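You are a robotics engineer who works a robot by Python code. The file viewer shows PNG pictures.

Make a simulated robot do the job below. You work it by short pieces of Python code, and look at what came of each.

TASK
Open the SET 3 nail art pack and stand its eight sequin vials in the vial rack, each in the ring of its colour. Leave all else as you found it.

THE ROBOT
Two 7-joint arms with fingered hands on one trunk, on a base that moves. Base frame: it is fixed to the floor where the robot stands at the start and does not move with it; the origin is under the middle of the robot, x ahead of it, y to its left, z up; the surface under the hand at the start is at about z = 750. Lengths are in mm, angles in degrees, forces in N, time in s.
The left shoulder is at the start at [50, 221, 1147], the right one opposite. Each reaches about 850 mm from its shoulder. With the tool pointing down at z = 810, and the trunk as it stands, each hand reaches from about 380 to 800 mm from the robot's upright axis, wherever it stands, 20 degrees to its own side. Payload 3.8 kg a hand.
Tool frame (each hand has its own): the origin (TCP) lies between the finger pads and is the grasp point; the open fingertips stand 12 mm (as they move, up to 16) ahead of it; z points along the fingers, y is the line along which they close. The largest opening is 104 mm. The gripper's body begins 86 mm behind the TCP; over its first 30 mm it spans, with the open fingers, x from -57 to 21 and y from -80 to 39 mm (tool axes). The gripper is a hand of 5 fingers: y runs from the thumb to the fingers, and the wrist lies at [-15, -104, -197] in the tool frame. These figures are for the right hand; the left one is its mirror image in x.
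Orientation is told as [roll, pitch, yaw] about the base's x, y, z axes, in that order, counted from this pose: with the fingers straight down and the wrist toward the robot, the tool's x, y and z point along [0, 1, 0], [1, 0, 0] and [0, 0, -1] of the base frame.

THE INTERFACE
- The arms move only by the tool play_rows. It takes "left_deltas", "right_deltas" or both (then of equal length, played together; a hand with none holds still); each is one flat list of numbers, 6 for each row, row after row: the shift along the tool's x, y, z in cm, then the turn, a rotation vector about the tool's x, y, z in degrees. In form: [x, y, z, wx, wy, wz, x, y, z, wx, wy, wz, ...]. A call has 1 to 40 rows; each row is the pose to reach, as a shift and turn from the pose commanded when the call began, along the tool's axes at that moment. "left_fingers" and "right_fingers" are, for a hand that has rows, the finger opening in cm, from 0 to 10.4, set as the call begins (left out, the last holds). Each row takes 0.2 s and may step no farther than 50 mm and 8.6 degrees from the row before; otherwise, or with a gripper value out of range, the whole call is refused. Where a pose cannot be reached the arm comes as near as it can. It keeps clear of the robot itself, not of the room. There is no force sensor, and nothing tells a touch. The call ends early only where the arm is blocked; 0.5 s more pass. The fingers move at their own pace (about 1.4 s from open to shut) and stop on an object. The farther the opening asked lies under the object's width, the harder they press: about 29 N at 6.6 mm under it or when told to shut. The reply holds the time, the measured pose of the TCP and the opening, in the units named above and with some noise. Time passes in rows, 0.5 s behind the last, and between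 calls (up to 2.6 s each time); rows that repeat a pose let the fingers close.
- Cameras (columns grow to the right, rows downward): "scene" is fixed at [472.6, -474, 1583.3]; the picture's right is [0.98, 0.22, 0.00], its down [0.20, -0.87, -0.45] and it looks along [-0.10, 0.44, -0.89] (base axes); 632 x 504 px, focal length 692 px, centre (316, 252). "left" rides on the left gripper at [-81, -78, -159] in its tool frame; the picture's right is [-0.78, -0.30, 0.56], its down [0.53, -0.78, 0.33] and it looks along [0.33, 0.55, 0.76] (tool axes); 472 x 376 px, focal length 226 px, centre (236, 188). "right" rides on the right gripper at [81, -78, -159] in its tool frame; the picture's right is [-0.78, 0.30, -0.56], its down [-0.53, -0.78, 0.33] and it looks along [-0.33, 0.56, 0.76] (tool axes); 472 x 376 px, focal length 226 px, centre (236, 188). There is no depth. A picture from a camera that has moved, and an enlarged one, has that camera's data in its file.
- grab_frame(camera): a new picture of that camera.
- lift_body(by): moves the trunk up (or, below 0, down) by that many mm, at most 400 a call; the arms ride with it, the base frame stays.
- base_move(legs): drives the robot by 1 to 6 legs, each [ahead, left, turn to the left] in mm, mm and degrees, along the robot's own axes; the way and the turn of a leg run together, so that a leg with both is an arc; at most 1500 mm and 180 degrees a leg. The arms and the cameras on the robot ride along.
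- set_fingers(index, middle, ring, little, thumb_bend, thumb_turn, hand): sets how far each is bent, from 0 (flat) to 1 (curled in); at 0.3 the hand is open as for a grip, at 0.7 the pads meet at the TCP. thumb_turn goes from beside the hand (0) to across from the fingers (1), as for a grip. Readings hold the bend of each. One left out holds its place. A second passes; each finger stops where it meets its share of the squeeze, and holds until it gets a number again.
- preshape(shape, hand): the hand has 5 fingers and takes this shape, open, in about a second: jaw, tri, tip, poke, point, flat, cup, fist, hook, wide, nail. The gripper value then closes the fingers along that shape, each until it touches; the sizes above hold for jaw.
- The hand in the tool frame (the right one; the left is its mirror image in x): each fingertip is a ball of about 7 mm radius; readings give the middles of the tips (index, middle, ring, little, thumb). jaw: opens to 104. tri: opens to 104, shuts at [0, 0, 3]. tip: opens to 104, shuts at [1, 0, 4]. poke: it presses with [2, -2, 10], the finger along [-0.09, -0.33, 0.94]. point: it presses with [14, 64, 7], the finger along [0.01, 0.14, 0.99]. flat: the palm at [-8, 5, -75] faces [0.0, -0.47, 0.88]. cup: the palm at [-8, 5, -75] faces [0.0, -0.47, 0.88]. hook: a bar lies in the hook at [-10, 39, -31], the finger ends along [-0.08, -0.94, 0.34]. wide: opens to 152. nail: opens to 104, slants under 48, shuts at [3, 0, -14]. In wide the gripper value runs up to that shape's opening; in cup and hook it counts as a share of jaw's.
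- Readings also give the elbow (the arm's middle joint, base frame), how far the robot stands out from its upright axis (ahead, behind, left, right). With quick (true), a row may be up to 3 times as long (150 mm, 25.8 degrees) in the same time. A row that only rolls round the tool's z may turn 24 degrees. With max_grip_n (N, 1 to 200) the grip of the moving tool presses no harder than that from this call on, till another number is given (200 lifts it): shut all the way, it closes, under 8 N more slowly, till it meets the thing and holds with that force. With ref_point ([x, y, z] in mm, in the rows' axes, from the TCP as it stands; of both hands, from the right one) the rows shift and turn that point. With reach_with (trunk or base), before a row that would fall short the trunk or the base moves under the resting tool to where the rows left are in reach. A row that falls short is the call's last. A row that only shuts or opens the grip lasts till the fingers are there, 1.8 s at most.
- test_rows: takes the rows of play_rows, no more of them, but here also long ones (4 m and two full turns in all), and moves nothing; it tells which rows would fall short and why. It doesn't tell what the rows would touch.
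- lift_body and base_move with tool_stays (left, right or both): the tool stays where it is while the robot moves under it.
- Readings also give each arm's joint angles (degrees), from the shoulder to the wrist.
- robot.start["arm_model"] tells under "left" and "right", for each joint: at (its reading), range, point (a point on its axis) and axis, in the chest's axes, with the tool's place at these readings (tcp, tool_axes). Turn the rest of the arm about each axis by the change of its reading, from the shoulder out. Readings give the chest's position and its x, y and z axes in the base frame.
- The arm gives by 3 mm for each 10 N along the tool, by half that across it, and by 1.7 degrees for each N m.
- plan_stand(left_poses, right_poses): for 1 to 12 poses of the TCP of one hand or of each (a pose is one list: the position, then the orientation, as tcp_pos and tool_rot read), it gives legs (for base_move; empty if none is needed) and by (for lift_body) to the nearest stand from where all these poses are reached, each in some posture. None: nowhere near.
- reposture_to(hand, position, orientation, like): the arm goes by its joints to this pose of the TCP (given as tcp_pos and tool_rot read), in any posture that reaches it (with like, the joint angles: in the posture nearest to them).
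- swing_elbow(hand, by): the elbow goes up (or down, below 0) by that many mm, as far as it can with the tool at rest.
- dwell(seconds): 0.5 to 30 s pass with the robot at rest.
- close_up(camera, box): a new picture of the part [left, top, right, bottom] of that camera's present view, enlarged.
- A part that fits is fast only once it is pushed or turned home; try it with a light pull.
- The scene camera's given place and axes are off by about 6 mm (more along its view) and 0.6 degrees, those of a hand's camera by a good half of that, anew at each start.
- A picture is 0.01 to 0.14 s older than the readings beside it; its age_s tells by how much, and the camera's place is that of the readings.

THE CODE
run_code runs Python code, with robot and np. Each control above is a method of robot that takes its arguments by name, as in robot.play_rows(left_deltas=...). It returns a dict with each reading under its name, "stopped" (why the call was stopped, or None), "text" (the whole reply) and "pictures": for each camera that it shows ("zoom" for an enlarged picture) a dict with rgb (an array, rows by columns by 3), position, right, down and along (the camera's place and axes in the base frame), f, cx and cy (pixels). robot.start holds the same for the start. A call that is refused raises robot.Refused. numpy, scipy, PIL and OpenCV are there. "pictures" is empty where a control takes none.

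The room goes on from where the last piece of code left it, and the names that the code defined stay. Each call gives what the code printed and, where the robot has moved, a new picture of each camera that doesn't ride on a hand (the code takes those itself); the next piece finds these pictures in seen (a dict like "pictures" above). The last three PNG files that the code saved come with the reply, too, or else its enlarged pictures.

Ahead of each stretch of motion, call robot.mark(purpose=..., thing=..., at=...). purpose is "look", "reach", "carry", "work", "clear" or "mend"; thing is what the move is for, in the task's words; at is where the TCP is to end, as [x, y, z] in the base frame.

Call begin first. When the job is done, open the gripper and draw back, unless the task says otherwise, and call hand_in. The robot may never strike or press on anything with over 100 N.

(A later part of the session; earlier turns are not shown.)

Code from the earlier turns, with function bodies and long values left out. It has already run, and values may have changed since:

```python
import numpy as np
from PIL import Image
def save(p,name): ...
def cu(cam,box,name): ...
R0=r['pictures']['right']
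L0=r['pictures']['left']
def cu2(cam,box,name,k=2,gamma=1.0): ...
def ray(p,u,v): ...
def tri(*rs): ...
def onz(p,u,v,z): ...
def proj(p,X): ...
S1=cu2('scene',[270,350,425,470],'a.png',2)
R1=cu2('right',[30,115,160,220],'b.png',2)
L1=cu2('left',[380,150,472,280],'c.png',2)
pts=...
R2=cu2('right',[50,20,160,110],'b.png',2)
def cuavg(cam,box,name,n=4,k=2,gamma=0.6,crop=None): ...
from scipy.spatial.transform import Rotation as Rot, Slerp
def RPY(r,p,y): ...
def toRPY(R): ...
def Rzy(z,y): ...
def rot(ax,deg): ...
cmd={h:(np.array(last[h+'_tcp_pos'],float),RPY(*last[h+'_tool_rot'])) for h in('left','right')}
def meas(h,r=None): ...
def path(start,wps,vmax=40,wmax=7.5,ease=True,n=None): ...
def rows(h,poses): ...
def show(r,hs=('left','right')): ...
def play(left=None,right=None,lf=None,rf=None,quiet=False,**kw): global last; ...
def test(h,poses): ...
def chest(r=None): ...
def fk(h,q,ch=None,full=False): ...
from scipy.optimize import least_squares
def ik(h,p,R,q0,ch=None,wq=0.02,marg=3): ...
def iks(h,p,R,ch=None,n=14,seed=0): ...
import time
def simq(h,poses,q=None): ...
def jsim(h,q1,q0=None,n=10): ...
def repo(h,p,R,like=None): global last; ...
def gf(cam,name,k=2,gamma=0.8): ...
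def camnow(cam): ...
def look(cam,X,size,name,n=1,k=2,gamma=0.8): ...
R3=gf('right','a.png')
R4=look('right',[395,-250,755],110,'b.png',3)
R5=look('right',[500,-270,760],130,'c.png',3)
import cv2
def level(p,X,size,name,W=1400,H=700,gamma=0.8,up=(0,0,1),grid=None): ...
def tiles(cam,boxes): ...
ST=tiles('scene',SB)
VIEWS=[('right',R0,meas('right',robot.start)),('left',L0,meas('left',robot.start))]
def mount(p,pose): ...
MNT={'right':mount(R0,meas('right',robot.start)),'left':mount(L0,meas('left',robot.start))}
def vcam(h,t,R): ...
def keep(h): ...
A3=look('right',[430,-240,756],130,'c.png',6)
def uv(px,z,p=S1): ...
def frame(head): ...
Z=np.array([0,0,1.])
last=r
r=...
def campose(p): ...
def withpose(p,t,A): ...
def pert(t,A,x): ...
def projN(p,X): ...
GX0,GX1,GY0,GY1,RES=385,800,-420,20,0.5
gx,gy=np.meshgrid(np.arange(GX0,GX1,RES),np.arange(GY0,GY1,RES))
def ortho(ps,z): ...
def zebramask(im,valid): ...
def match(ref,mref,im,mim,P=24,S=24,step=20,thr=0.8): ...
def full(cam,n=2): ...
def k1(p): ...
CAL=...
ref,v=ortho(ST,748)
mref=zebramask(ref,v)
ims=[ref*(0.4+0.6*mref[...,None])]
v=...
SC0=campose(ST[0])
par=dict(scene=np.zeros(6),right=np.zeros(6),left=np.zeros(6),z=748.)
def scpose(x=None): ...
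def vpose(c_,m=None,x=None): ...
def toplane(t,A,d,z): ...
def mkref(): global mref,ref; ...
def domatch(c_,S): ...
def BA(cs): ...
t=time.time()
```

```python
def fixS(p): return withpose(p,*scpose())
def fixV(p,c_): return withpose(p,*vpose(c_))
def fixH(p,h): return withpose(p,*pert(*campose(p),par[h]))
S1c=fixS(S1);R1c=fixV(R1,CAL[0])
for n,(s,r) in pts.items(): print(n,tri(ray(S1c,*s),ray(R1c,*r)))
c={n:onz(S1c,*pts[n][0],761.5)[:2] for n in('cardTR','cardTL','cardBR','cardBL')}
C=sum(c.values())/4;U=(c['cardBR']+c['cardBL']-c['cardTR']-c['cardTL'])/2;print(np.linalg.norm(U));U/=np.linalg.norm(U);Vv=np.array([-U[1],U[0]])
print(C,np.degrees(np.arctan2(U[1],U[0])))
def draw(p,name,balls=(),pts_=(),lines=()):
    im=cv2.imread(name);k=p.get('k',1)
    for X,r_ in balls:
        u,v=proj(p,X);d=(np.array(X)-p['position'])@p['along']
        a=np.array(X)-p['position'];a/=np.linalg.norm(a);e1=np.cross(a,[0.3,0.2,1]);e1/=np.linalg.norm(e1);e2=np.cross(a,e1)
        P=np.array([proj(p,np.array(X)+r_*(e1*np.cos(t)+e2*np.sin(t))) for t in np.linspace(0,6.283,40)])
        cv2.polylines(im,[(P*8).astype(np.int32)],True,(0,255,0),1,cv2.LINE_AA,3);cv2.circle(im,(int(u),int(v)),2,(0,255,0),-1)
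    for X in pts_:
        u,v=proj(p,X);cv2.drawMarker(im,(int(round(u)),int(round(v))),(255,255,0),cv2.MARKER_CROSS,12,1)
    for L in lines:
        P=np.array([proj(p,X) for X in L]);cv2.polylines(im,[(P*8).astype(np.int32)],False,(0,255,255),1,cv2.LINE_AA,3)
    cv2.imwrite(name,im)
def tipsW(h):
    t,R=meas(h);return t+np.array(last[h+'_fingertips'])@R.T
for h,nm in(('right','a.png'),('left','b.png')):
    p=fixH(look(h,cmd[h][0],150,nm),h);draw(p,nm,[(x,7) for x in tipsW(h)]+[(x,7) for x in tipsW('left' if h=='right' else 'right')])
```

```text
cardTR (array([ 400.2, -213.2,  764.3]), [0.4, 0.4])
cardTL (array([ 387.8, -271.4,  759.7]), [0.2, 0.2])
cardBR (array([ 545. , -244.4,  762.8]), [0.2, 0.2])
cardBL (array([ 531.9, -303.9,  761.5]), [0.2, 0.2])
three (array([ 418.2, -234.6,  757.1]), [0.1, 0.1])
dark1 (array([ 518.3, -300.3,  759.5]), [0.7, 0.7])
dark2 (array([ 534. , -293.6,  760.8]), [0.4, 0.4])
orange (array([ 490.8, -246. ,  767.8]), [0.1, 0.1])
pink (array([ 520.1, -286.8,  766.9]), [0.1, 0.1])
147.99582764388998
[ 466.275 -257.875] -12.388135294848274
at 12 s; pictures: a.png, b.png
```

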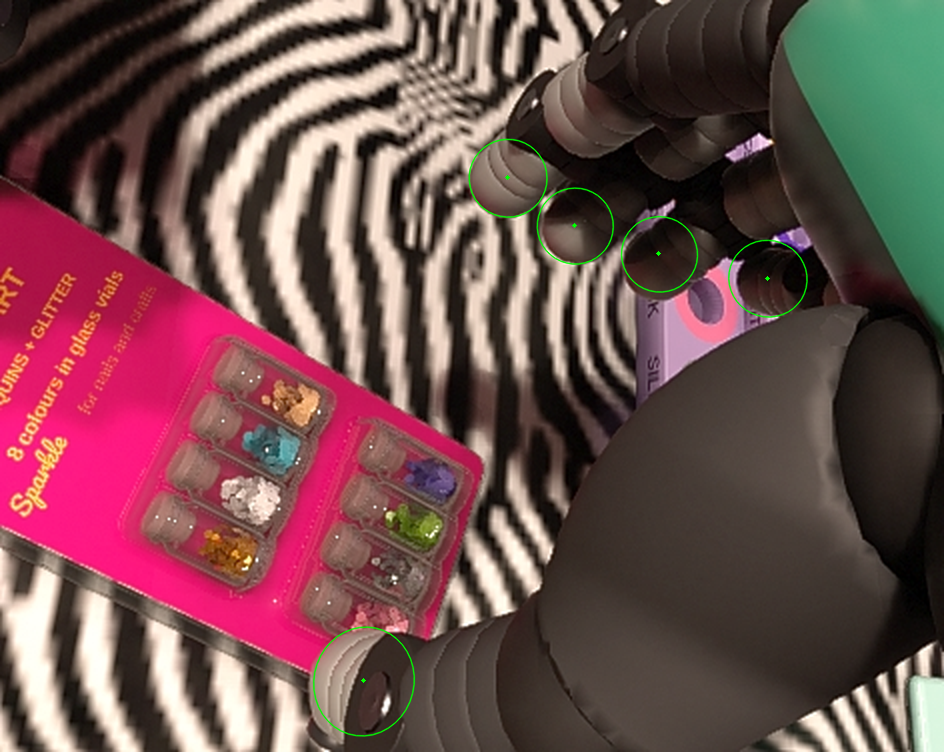

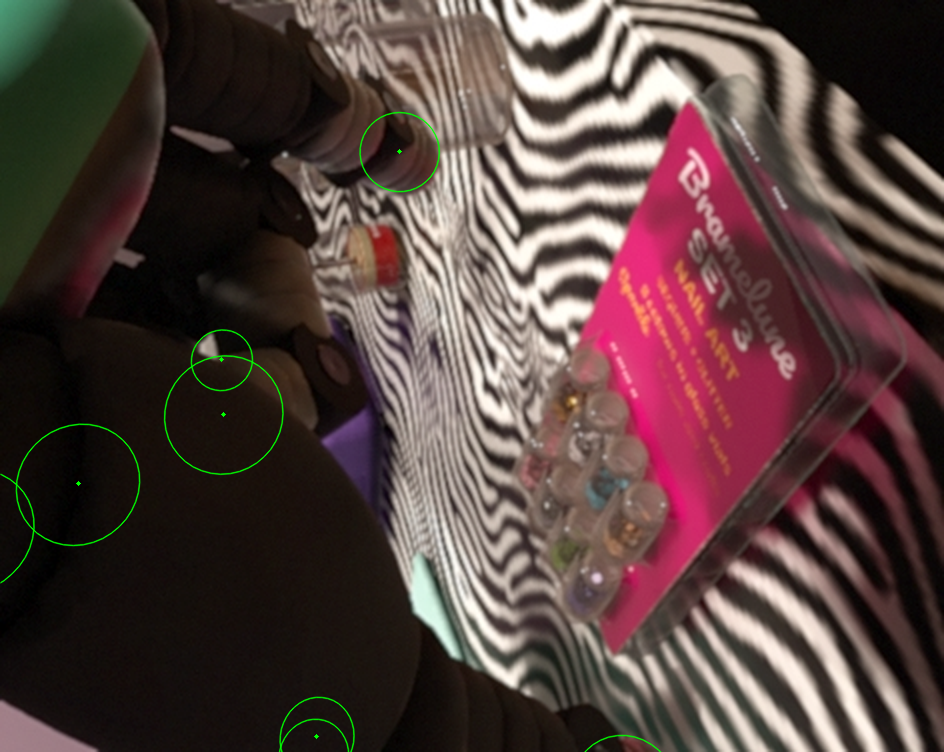

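```python
u3,v3=frame(-12.4);Cp=np.array([466.3,-257.9,0.]);ZT=750.4
def PK(u,v,z): return Cp+u3*u+v3*v+Z*z
RR=Rzy(-Z,v3);RL=Rzy(u3*np.sin(np.radians(45))-Z*np.cos(np.radians(45)),-v3)
robot.mark(purpose='reach',thing='SET 3 nail art pack',at=[float(x) for x in PK(-30.3,0,760.3)])
psl=path(cmd['left'],[(PK(-42,2,785),RL),(PK(-30.3,0,760.3),RL)],vmax=22)
psr=path(cmd['right'],[(PK(15,0,795),RR)],n=len(psl))
play(left=psl,right=psr,lf=82,rf=64)
def hview(h,n=2,S=10):
    """locate the hand camera on the table's pattern; returns view record"""
    c_=dict(h=h,ps=full(h,n),x=np.zeros(6),reading=meas(h),cmd=cmd[h]);k=domatch(c_,S)
    if k<6: print('few matches',k);return c_
    d,e,w=c_['M'];tgt=toplane(*scpose(),e,par['z'])
    def f(y):
        r=np.einsum('nij,nj->ni',w,toplane(*vpose(c_,None,y),d,par['z'])-tgt).ravel()/0.15
        return np.r_[np.sign(r)*np.sqrt(np.log1p(r*r)),y/[1.5,1.5,1.5,.3,.3,.3]]
    s=least_squares(f,np.zeros(6),max_nfev=30);c_['x']=s.x
    t,A=pert(*campose(c_['ps'][0]),s.x);o,M=NOM[h];R=A@M.T;c_['tcp']=(t-R@o,R)
    print(h,'matches',k,'med',np.median(np.abs(s.fun[:-6]*.15)).round(2),'seen TCP - cmd',(c_['tcp'][0]-cmd[h][0]).round(1),'rot',np.degrees(Rot.from_matrix(R@cmd[h][1].T).as_rotvec()).round(2))
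    CAL.append(c_);return c_
NOM={'right':(np.array([81,-78,-159.]),Rot.from_matrix(MNT['right'][1]).as_matrix()),'left':(np.array([-81,-78,-159.]),Rot.from_matrix(MNT['left'][1]*1).as_matrix())}
cr=hview('right');cl=hview('left')
p=fixV(look('right',PK(-5,0,762),150,'a.png'),cr);draw(p,'a.png',[(x,7) for x in tipsW('left')[[0,4]]]+[(x,7) for x in tipsW('right')])
p=fixV(look('left',PK(-30,0,758),130,'b.png',gamma=0.6),cl);draw(p,'b.png',[(x,7) for x in tipsW('left')[[0,4]]])
print(tipsW('left').round(1))
```

```text
t 13.2 stopped None
left [ 436.2 -251.5  760.5] [45.1, 0.1, -102.4] gap 83.4 err [-0.5 -0.1  0.2] 0.1 q [62.4, 1.4, -94.2, 83.9, 15.3, -36.4, -9.7] elb [290.3, 197.7, 971.8]
right [ 479.6 -260.6  795.6] [0.1, -0.1, 77.8] gap 64.0 err [-1.4  0.5  0.6] 0.2 q [-50.5, 137.6, 13.4, 92.6, 4.9, 36.1, 69.9] elb [254.5, -413.4, 1236.1]
right matches 156 med 0.02 seen TCP - cmd [ 0.9 -0.6 -1. ] rot [0.14 0.12 0.18]
left matches 20 med 0.03 seen TCP - cmd [ 0.6  0.8 -1. ] rot [ 0.03 -0.2  -0.05]
[[ 428.8 -299.5  757.7]
 [ 410.7 -241.1  799.7]
 [ 416.5 -239.7  818. ]
 [ 420.4 -239.8  830.1]
 [ 447.6 -204.3  758.6]]
at 13 s; pictures: scene, a.png, b.png
```

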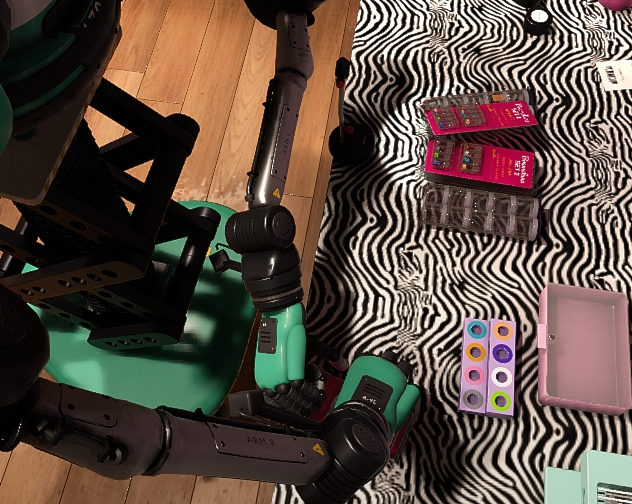

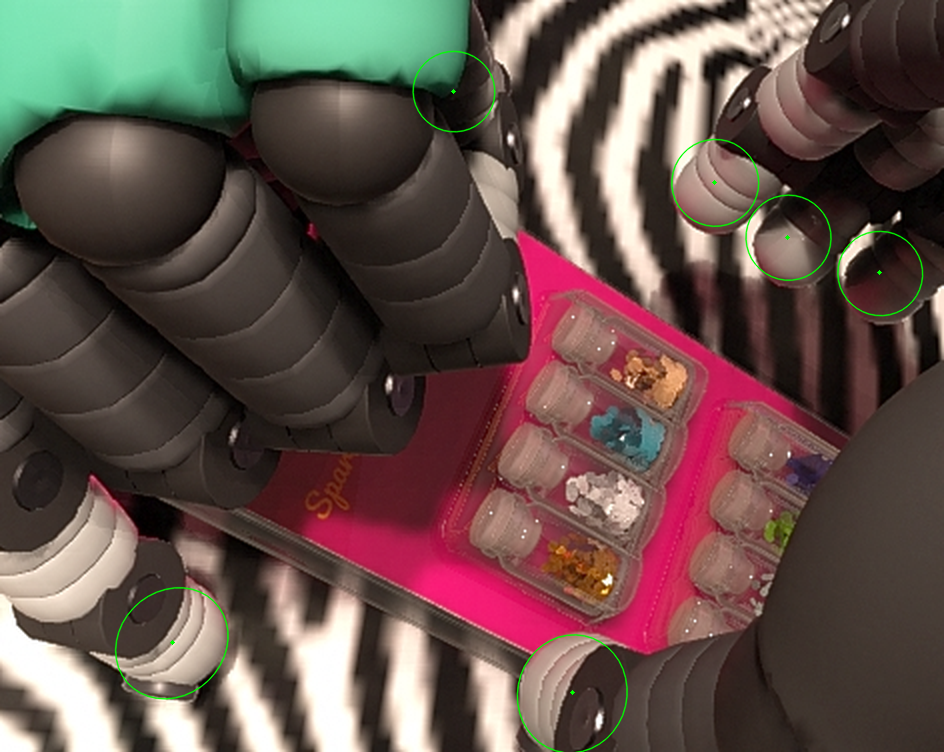

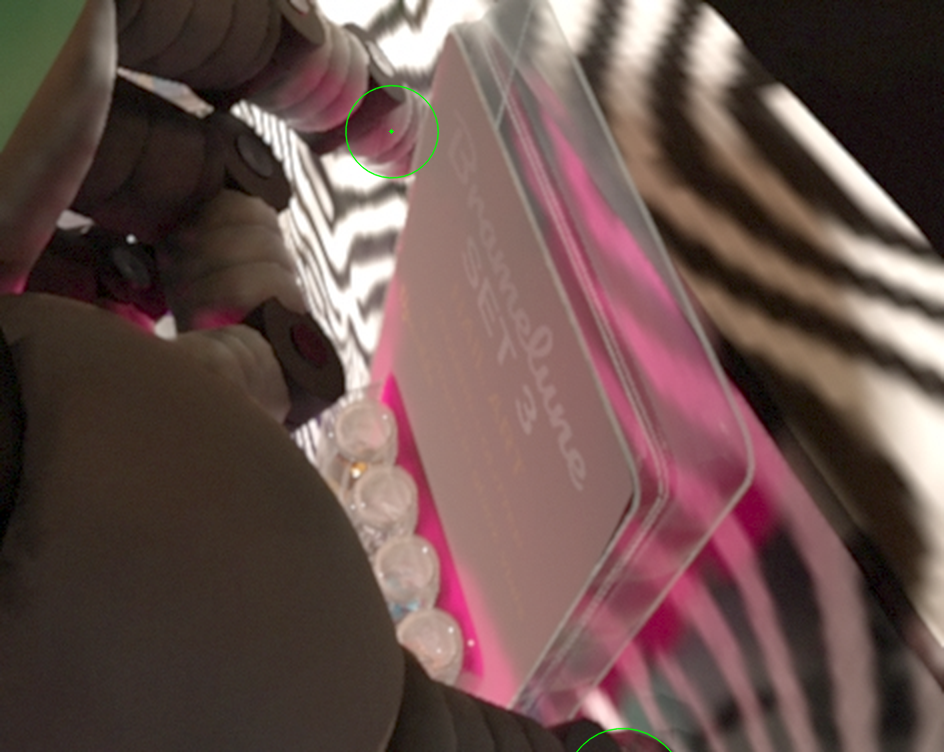

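```python
robot.mark(purpose='work',thing='SET 3 nail art pack',at=[float(x) for x in cmd['left'][0]])
play(left=[cmd['left']],lf=0,max_grip_n=18)
print(last['left_fingertips'])
robot.mark(purpose='reach',thing='SET 3 nail art pack',at=[float(x) for x in PK(14.5,0,774)])
play(right=path(cmd['right'],[(PK(14.5,0,774),RR)],vmax=14))
cr=hview('right')
p=fixV(look('right',PK(-5,0,762),150,'a.png'),cr)
card=[PK(a,b,761.7) for a,b in((-74,-30.5),(74,-30.5),(74,30.5),(-74,30.5),(-74,-30.5))]
draw(p,'a.png',[(x,7) for x in tipsW('left')[[0,4]]]+[(x,7) for x in tipsW('right')],lines=[card])
p=look('left',PK(-30,0,758),130,'b.png',gamma=0.6)
```

```text
t 13.9 stopped None
left [ 436.1 -251.5  760.7] [45.1, 0.1, -102.3] gap 69.9 err [-0.6 -0.1  0.4] 0.2 q [62.4, 1.4, -94.2, 83.9, 15.3, -36.5, -9.6] elb [290.3, 197.7, 971.8]
[[0.4, 43.7, 4.2], [8.6, -4.7, -46.9], [25.4, -7.4, -56.0], [36.6, -8.2, -61.8], [1.2, -42.1, 2.9]]
t 15.0 stopped None
right [ 480.6 -260.5  773.4] [0.1, -0.1, 77.8] gap 64.2 err [ 0.1  0.5 -0.6] 0.2 q [-55.1, 137.6, 15.4, 90.5, 5.5, 35.1, 68.1] elb [262.2, -414.2, 1218.7]
right matches 136 med 0.02 seen TCP - cmd [ 1.3  0.4 -1.7] rot [0.12 0.14 0.2 ]
at 15 s; pictures: scene, a.png, b.png
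```

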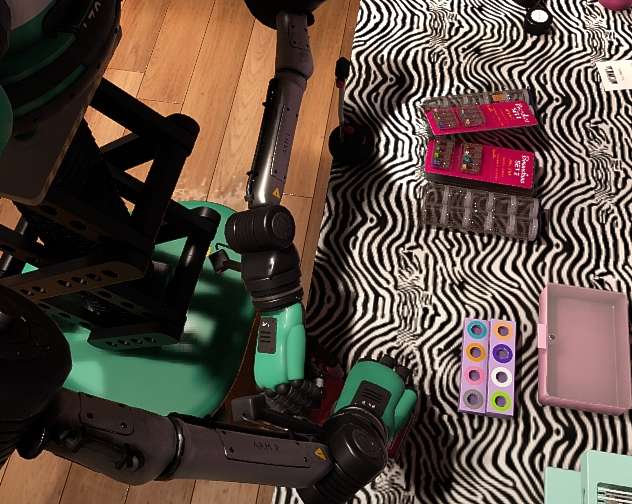

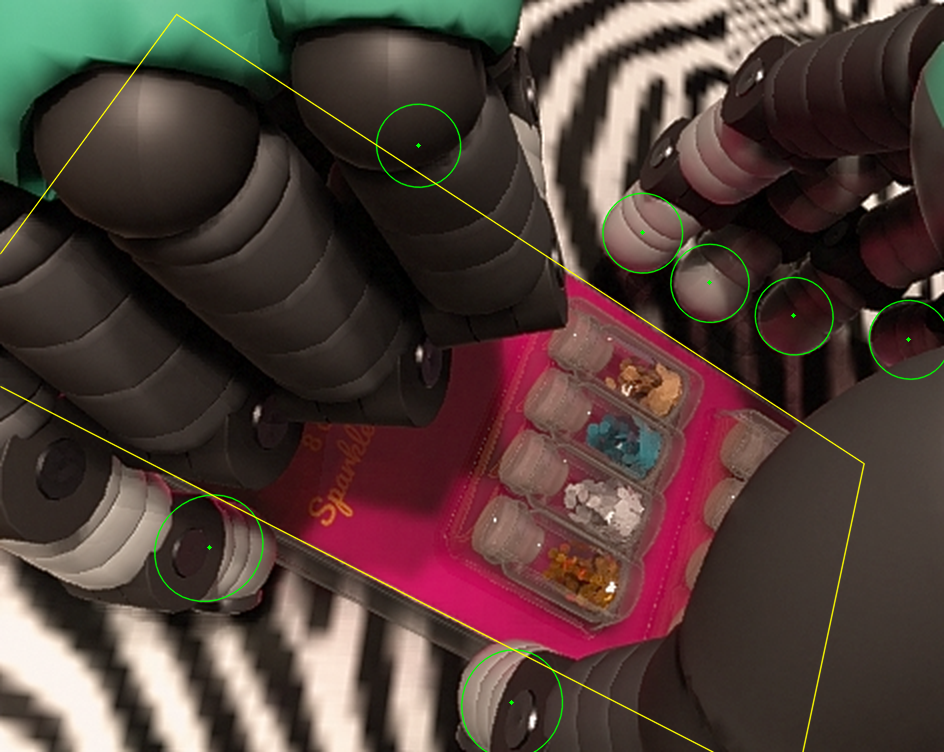

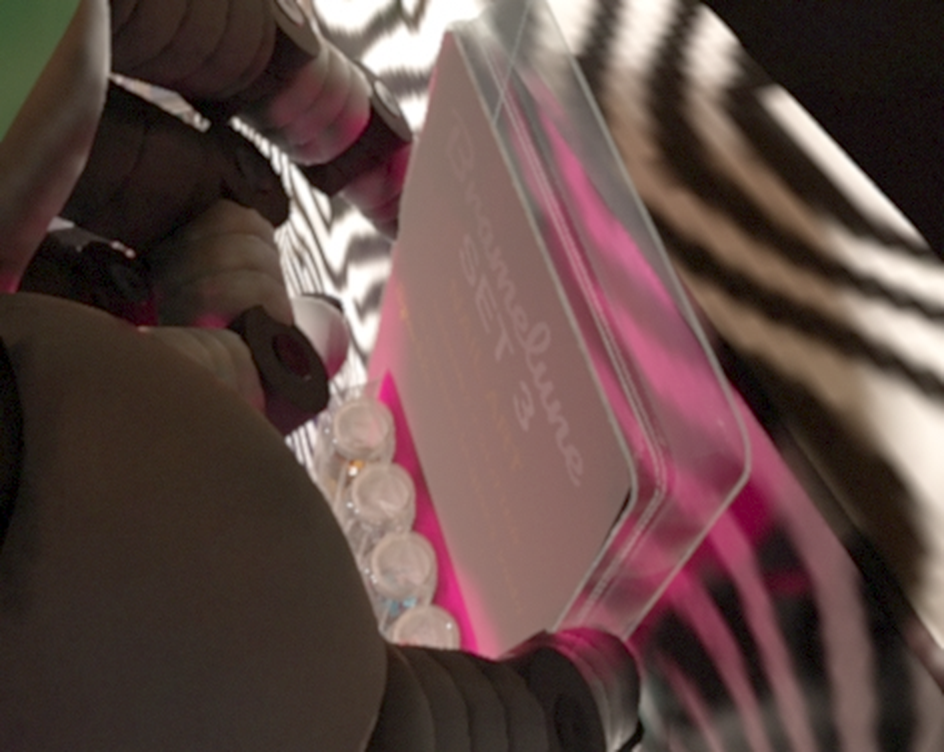

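```python
robot.mark(purpose='work',thing='SET 3 nail art pack',at=[float(x) for x in PK(14.5,0,778.5)])
play(right=[(PK(14.5,0,774.4),RR)],rf=0,max_grip_n=20)
print(last['right_fingertips'])
look('right',PK(5,0,765),120,'a.png')
```

```text
t 16.7 stopped None
right [ 479.5 -260.9  774.4] [0.1, 0.1, 77.7] gap 40.0 err [-1.   0.1  0. ] 0.2 q [-54.7, 137.5, 15.1, 90.9, 5.3, 35.0, 68.2] elb [259.9, -415.4, 1221.2]
[[4.7, 27.3, 3.9], [-11.0, 28.0, 3.9], [-28.4, 25.4, -0.6], [-42.8, 24.4, -12.9], [0.2, -29.1, 2.5]]
at 17 s; pictures: scene, a.png
```

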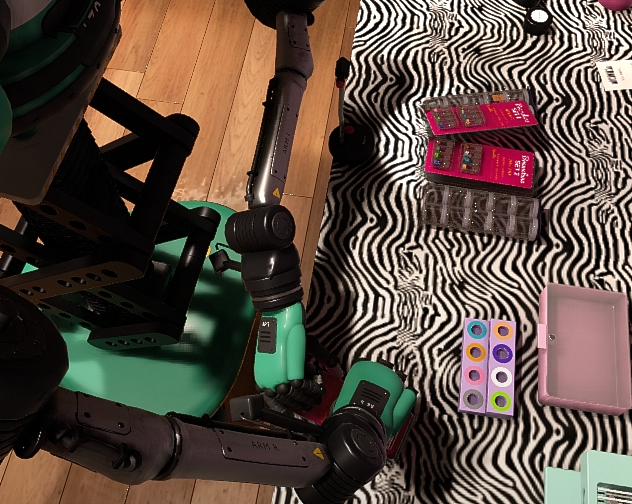

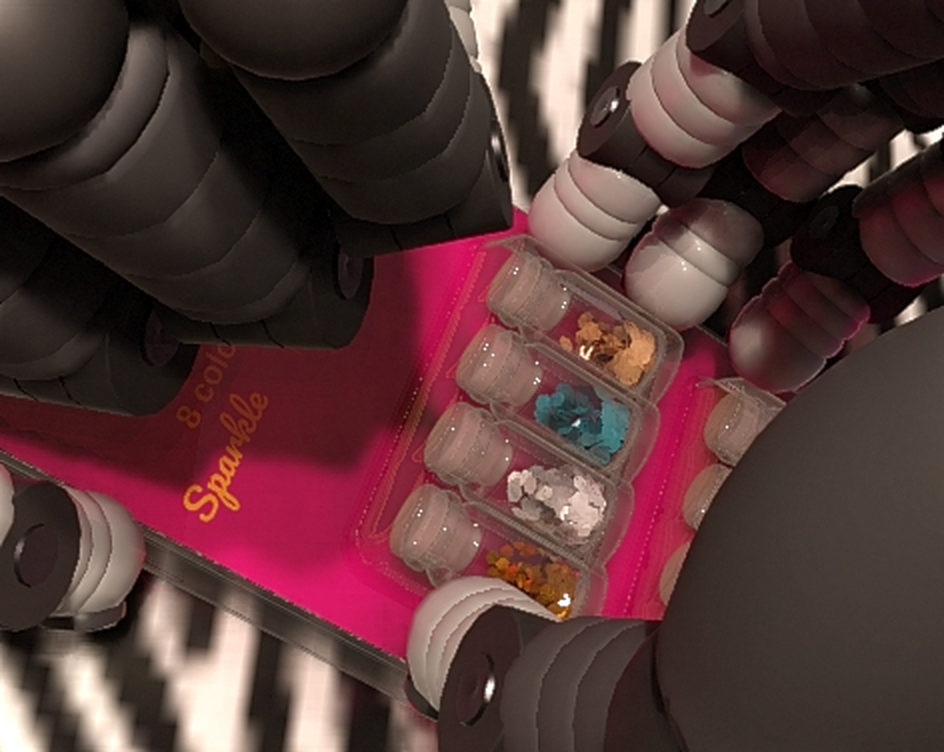

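```python
play(right=path(cmd['right'],[(PK(14.5,0,779.5),RR)],n=3))
print(last['right_fingertips'],last['left_finger_gap'],last['left_tcp_pos'])
look('right',PK(5,0,765),120,'a.png')
p=look('left',PK(-30,0,758),130,'b.png',gamma=0.6)
```

```text
t 17.9 stopped None
right [ 481.6 -260.5  783.6] [-0.2, 0.0, 77.6] gap 33.9 err [1.1 0.5 4.1] 0.2 q [-53.1, 137.6, 14.6, 91.5, 5.3, 35.1, 68.8] elb [258.8, -413.4, 1225.4]
[[4.2, 20.9, 2.1], [-11.3, 25.6, 2.1], [-27.4, 21.9, -0.3], [-43.6, 23.4, -11.4], [-0.4, -21.7, 2.3]] 54.1 [434.0, -250.2, 761.1]
at 18 s; pictures: scene, a.png, b.png
```

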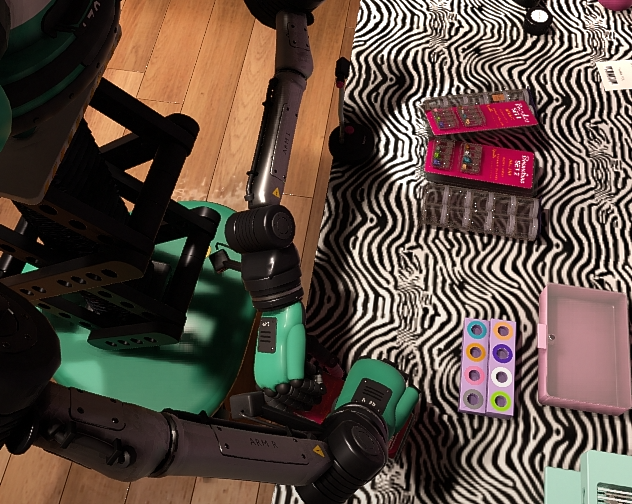

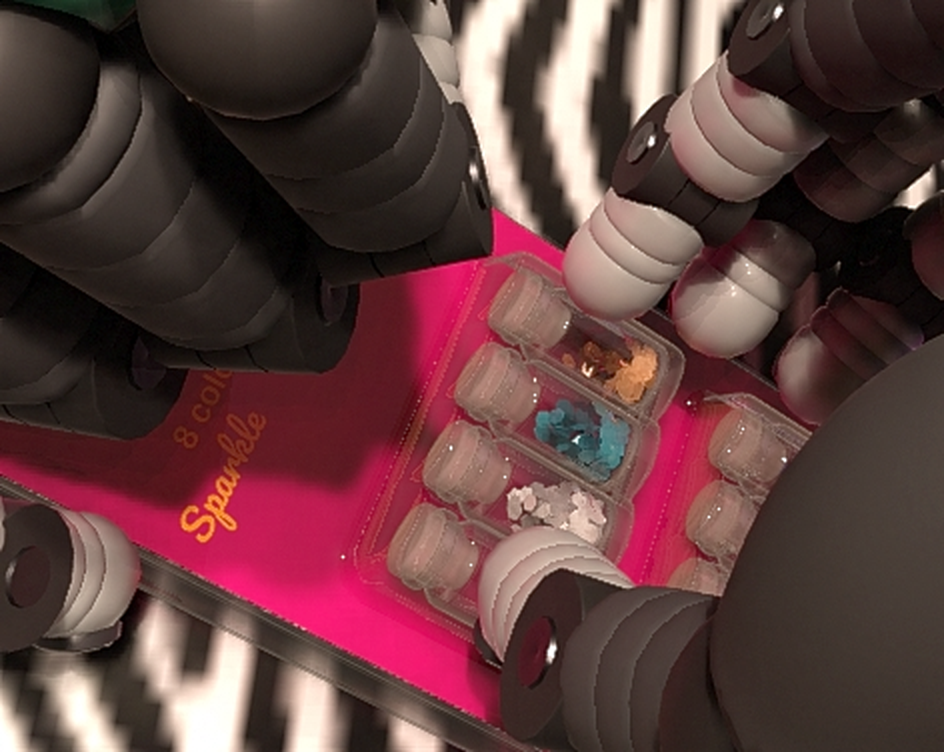

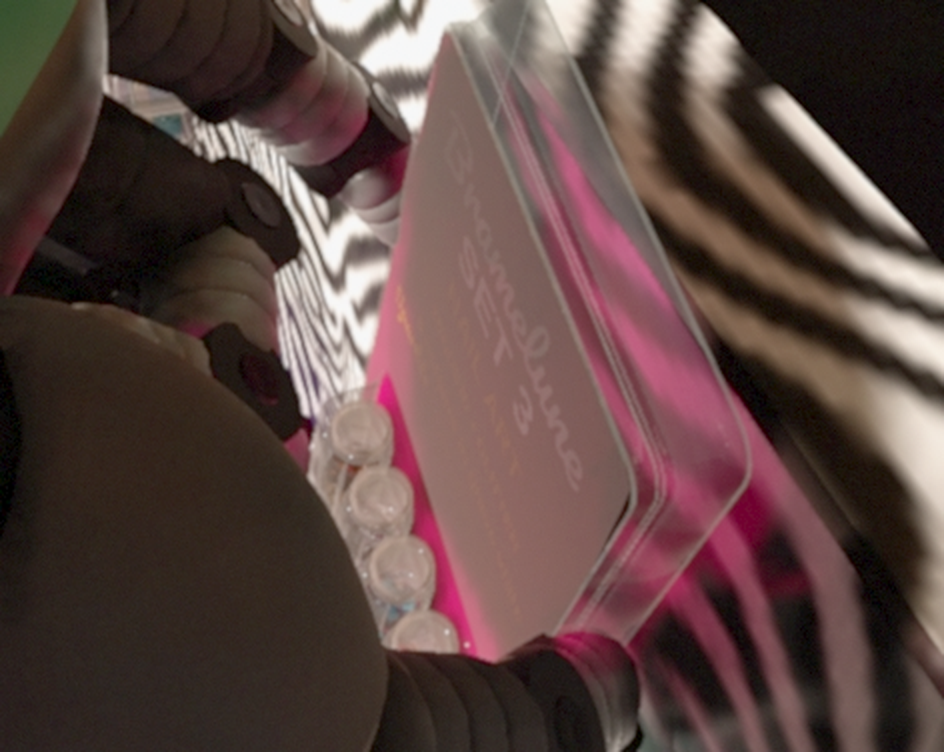

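```python
print(last['text'])
robot.mark(purpose='mend',thing='SET 3 nail art pack',at=[float(x) for x in PK(14.5,0,786)])
play(right=[(PK(14.5,0,786),RR)]*2,rf=78)
print(last['left_fingertips'],last['left_bend'],last['left_finger_gap'])
cr=hview('right')
p=fixV(look('right',PK(10,0,762),170,'a.png'),cr)
draw(p,'a.png',[(x,7) for x in tipsW('left')[[0,4]]],lines=[card])
```

```text
clock: 17.9
left_tcp_pos: [434.0, -250.2, 761.1]
left_tool_rot: [45.2, -0.1, -102.6]
left_finger_gap: 54.1
left_shape: tip
left_bend: [0.48, 1.0, 1.0, 1.0, 0.52, 1.0]
left_fingertips: [[-0.5, 36.2, 4.1], [8.9, -2.1, -58.9], [25.2, -4.9, -64.6], [36.9, -4.9, -70.3], [0.2, -35.9, 2.5]]
left_joint angles: [62.4, 1.4, -94.2, 83.8, 15.3, -36.3, -9.7]
left_elbow: [290.3, 197.7, 971.8]
right_tcp_pos: [481.6, -260.5, 783.6]
right_tool_rot: [-0.2, 0.0, 77.6]
right_finger_gap: 33.9
right_shape: jaw
right_bend: [0.6, 0.56, 0.59, 0.59, 0.57, 1.0]
right_fingertips: [[4.2, 20.9, 2.1], [-11.3, 25.6, 2.1], [-27.4, 21.9, -0.3], [-43.6, 23.4, -11.4], [-0.4, -21.7, 2.3]]
right_joint angles: [-53.1, 137.6, 14.6, 91.5, 5.3, 35.1, 68.8]
right_elbow: [258.8, -413.4, 1225.4]
right joints allow a turn about the tool's z of: [150.0, -40.0]
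trunk travel left (down, up): [-225.0, 231.0]
robot x, y, heading: [3.7, -6.8, 0.2]
stands out: [547.0, 316.0, 295.0, 485.0]
chest position: [10.9, 0.6, 1150.1]
chest axes: [[0.9898, 0.0, -0.1424], [0.0, 1.0, -0.0004], [0.1424, 0.0004, 0.9898]]
t 18.8 stopped None
right [ 480.1 -261.9  786.9] [-0.1, 0.0, 77.7] gap 77.9 err [-0.4 -0.9  0.9] 0.1 q [-52.3, 137.4, 14.1, 92.1, 5.1, 35.2, 69.0] elb [258.8, -413.2, 1230.2]
[[-0.5, 36.2, 4.1], [8.9, -2.1, -58.9], [25.2, -4.9, -64.6], [36.9, -4.9, -70.3], [0.2, -35.9, 2.5]] [0.48, 1.0, 1.0, 1.0, 0.52, 1.0] 53.6
right matches 142 med 0.01 seen TCP - cmd [ 1.2 -0.4 -1. ] rot [ 0.05 -0.12  0.06]
at 19 s; pictures: scene, a.png
```

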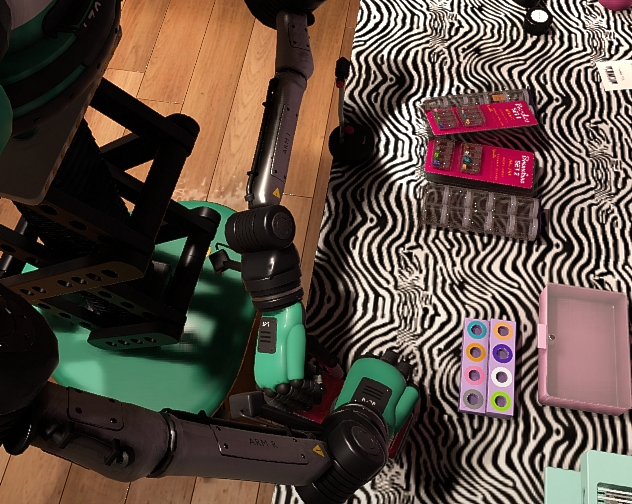

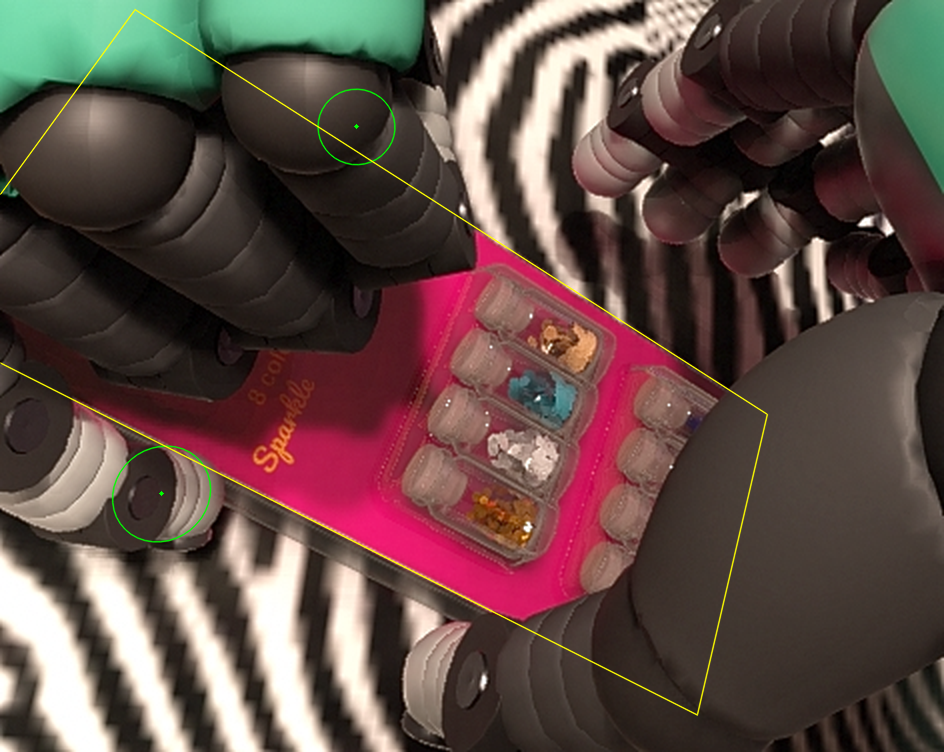

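```python
RR2=rot(u3,1.2)@RR
robot.mark(purpose='mend',thing='SET 3 nail art pack',at=[float(x) for x in PK(14.5,0,766)])
play(right=path(cmd['right'],[(PK(14.5,0,766.2),RR2)],n=4),left=path(cmd['left'],[(PK(-30.3,0,756.8),RL)],n=4))
print(last['left_fingertips'],tipsW('right').round(1),tipsW('left').round(1))
play(right=[cmd['right']]*4,rf=0,max_grip_n=20)
print(last['right_fingertips'])
cr=hview('right')
p=fixV(look('right',PK(0,0,762),130,'a.png'),cr)
draw(p,'a.png',[(x,7) for x in tipsW('left')[[0,4]]],lines=[card])
p=look('left',PK(-30,0,758),130,'b.png',gamma=0.6)
```

```text
t 20.0 stopped None
left [ 435.7 -251.5  760.6] [45.3, -0.2, -102.4] gap 53.6 err [-1.  -0.1  3.8] 0.4 q [62.1, 1.4, -94.1, 83.6, 14.9, -36.1, -9.6] elb [285.9, 200.9, 970.0]
right [ 479.6 -260.7  765.8] [-0.1, -1.1, 77.7] gap 79.0 err [-0.9  0.3 -0.4] 0.2 q [-57.1, 136.5, 16.7, 89.6, 6.0, 35.1, 66.4] elb [263.0, -417.2, 1212.6]
[[1.6, 34.8, 4.2], [8.9, -2.1, -58.9], [25.2, -4.9, -64.6], [36.9, -4.9, -70.3], [1.8, -35.7, 3.0]] [[ 483.6 -214.4  763.6]
 [ 499.9 -218.2  762.5]
 [ 515.6 -220.4  766.7]
 [ 530.4 -227.9  779.6]
 [ 470.1 -306.3  762. ]] [[ 432.2 -286.4  758.9]
 [ 401.4 -241.6  808.3]
 [ 409.3 -240.4  823.9]
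 [ 413.4 -241.3  836.3]
 [ 446.7 -217.4  759.6]]
t 22.3 stopped None
right [ 480.6 -260.3  771.3] [-0.3, -1.2, 77.7] gap 44.9 err [0.1 0.7 5.1] 0.3 q [-56.3, 136.5, 16.5, 89.9, 5.8, 35.2, 66.7] elb [261.9, -415.3, 1213.7]
[[6.3, 28.6, 3.7], [-11.6, 31.7, 3.9], [-27.2, 27.6, -0.7], [-42.3, 41.3, -12.2], [-0.6, -29.4, 3.8]]
right matches 138 med 0.02 seen TCP - cmd [1.5 0.4 3.9] rot [-0.13 -0.29  0.08]
at 22 s; pictures: scene, a.png, b.png
```

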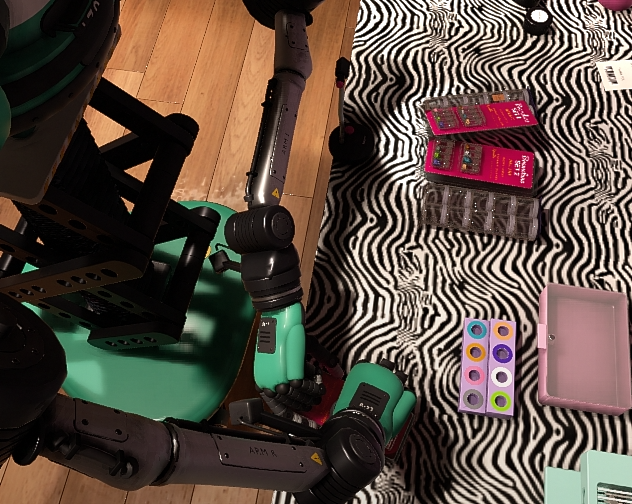

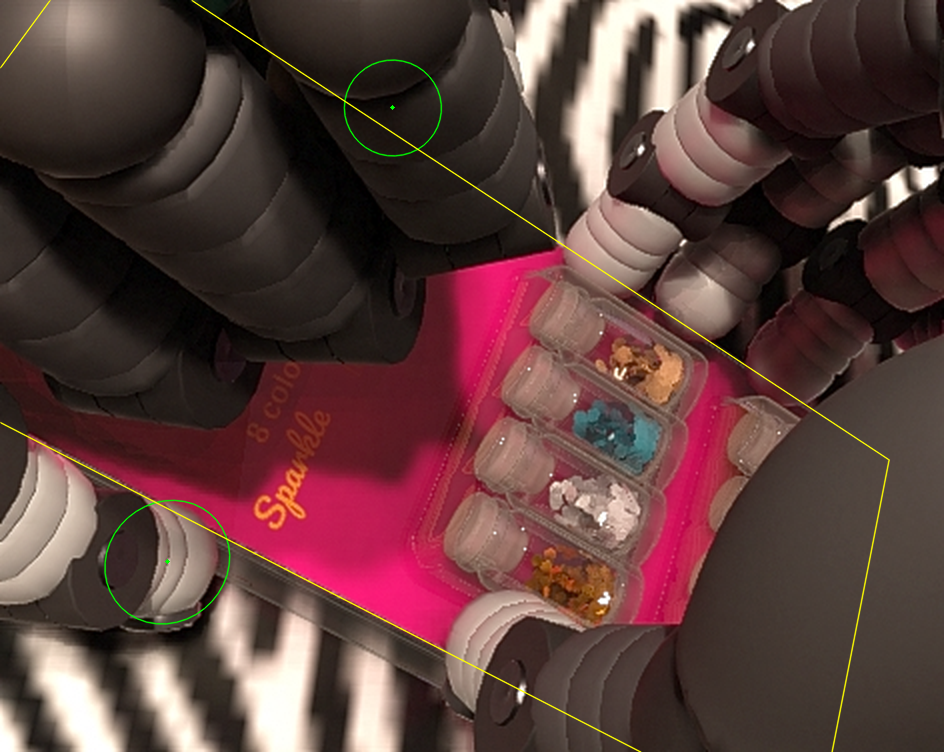

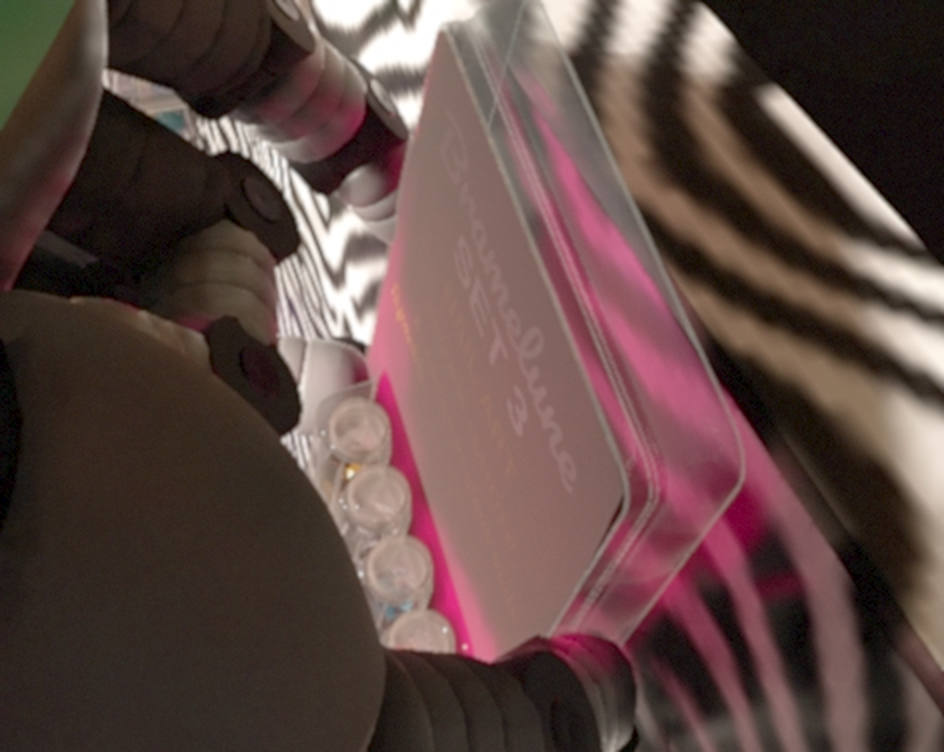

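```python
robot.mark(purpose='work',thing='SET 3 nail art pack',at=[float(x) for x in PK(14.5,0,775)])
play(right=path(cmd['right'],[(PK(14.5,0,774),RR2)],n=4))
print(last['right_fingertips'],last['left_tcp_pos'],last['left_fingertips'][0],last['left_fingertips'][4])
look('right',PK(0,0,762),130,'a.png')
p=look('left',PK(-30,0,758),130,'b.png',gamma=0.6)
```

```text
t 23.5 stopped None
right [ 480.3 -260.4  773.1] [-0.1, -1.2, 77.7] gap 42.7 err [-0.2  0.6 -0.9] 0.1 q [-55.8, 136.5, 16.2, 90.1, 5.8, 35.5, 66.9] elb [257.9, -415.3, 1215.8]
[[6.1, 29.3, 3.9], [-11.6, 31.7, 3.9], [-27.2, 27.6, -0.7], [-42.3, 41.3, -12.2], [1.0, -29.6, 2.9]] [436.1, -251.8, 760.5] [1.6, 34.8, 4.2] [1.8, -35.7, 3.0]
at 24 s; pictures: scene, a.png, b.png
```

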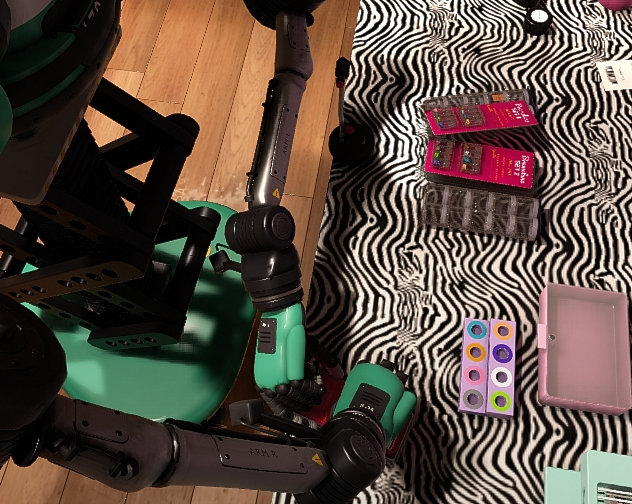

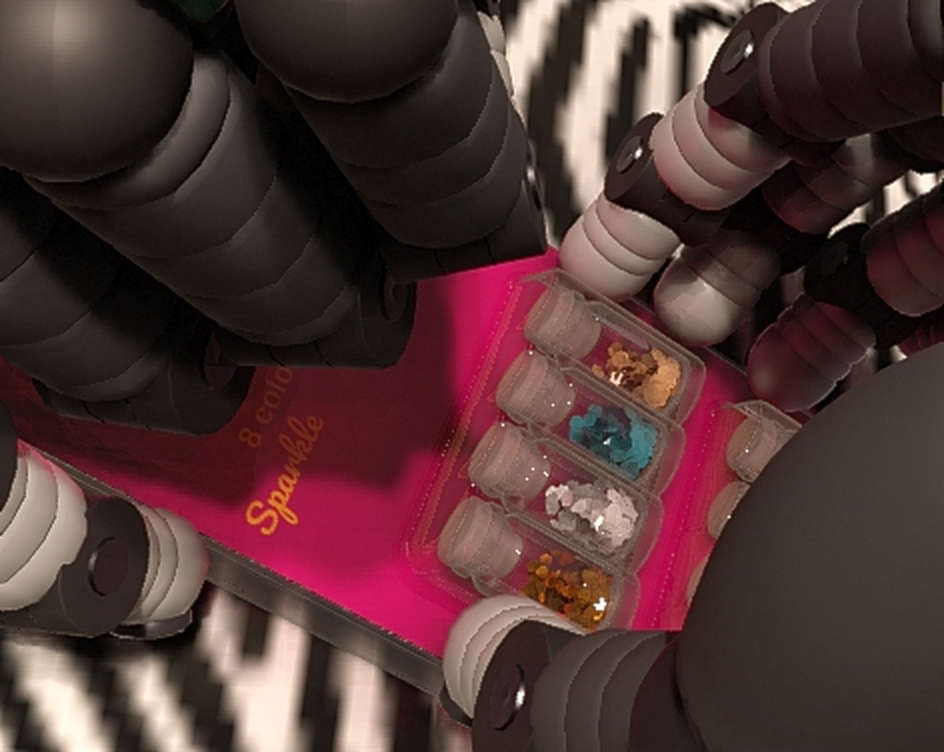

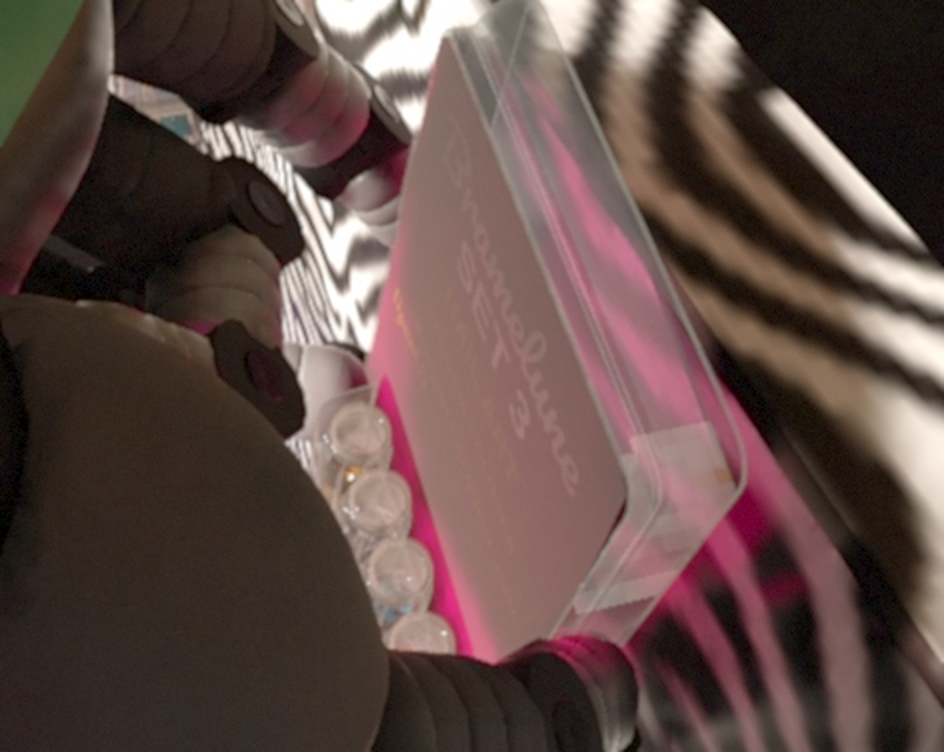

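```python
play(right=path(cmd['right'],[(PK(14.5,0,778),RR2)],n=3))
print(last['right_fingertips'],last['left_tcp_pos'],last['left_fingertips'][0],last['left_fingertips'][4])
look('right',PK(0,0,762),130,'a.png')
p=look('left',PK(-30,0,758),130,'b.png',gamma=0.6)
```

```text
t 24.3 stopped None
right [ 481.4 -261.   774.3] [-0.2, -1.2, 77.7] gap 41.9 err [ 0.9  0.  -3.7] 0.2 q [-55.1, 136.3, 15.9, 90.5, 5.7, 35.5, 67.0] elb [258.5, -417.3, 1217.2]
[[5.9, 27.7, 3.9], [-11.6, 31.7, 3.9], [-27.2, 27.6, -0.7], [-42.3, 41.3, -12.2], [1.0, -29.6, 2.9]] [435.9, -252.5, 760.5] [1.6, 34.8, 4.2] [2.4, -36.9, 3.3]
at 24 s; pictures: scene, a.png, b.png
```

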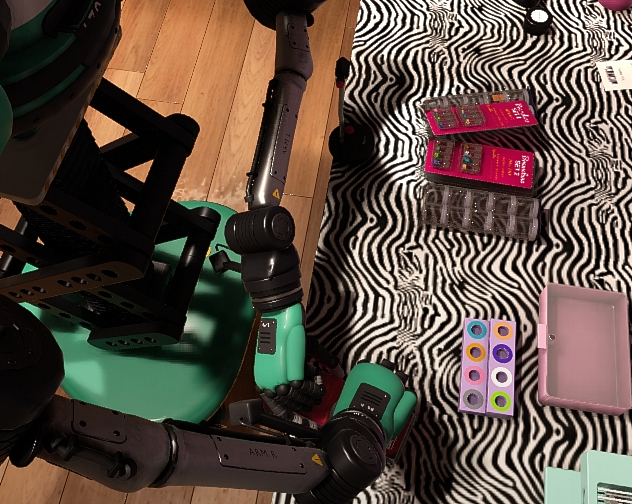

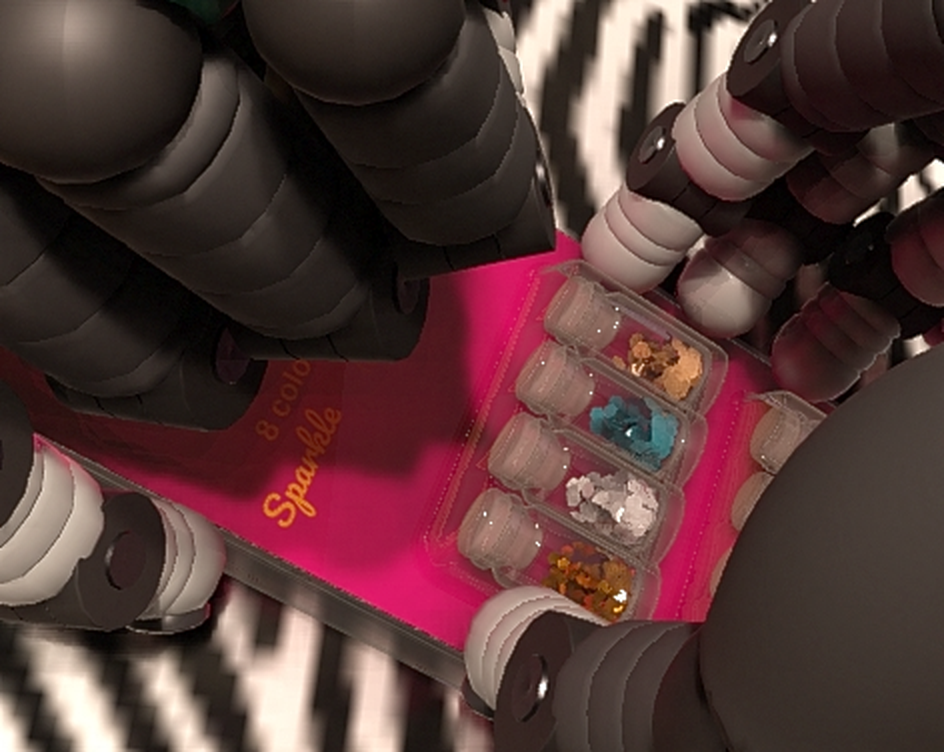

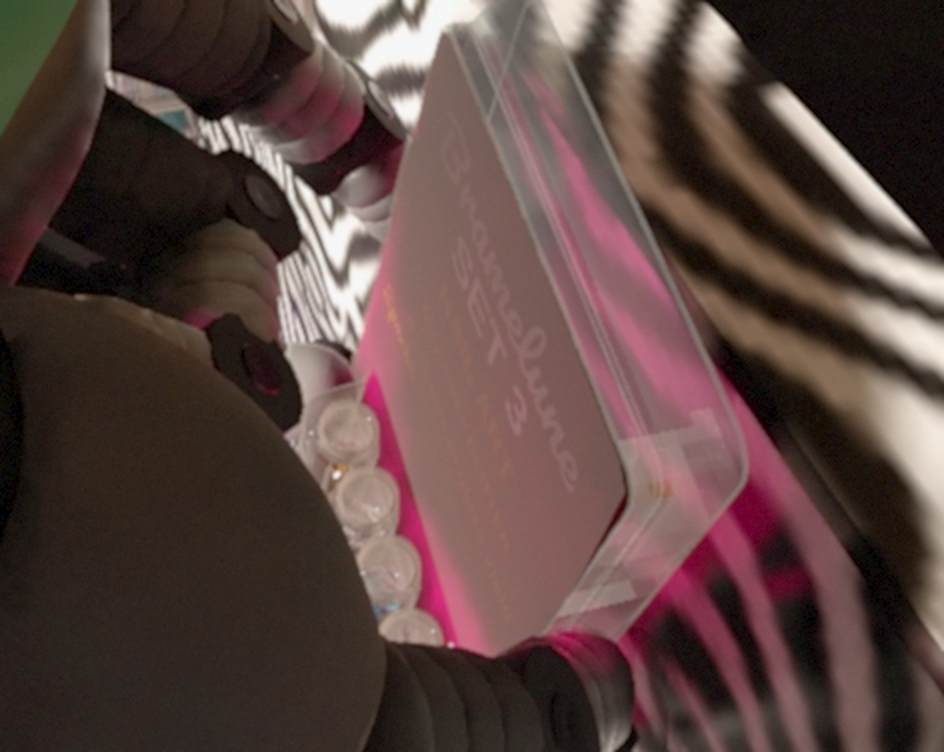

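```python
play(right=path(cmd['right'],[(PK(14.5,0,782),RR2)],n=3))
print(last['right_fingertips'],last['left_tcp_pos'],last['left_fingertips'][0],last['left_fingertips'][4])
look('right',PK(0,0,762),130,'a.png')
p=look('left',PK(-30,0,758),130,'b.png',gamma=0.6)
```

```text
t 25.3 stopped None
right [ 481.  -261.8  779.9] [-0.4, -1.1, 77.7] gap 41.8 err [ 0.5 -0.8 -2.1] 0.4 q [-54.3, 136.2, 15.5, 91.0, 5.5, 35.5, 67.2] elb [257.0, -417.3, 1219.1]
[[5.9, 27.7, 3.9], [-11.0, 30.1, 3.6], [-27.2, 26.7, -0.5], [-42.3, 41.3, -12.2], [1.0, -29.6, 2.9]] [435.4, -252.7, 761.2] [1.9, 36.2, 2.7] [2.4, -36.9, 3.3]
at 25 s; pictures: scene, a.png, b.png
```

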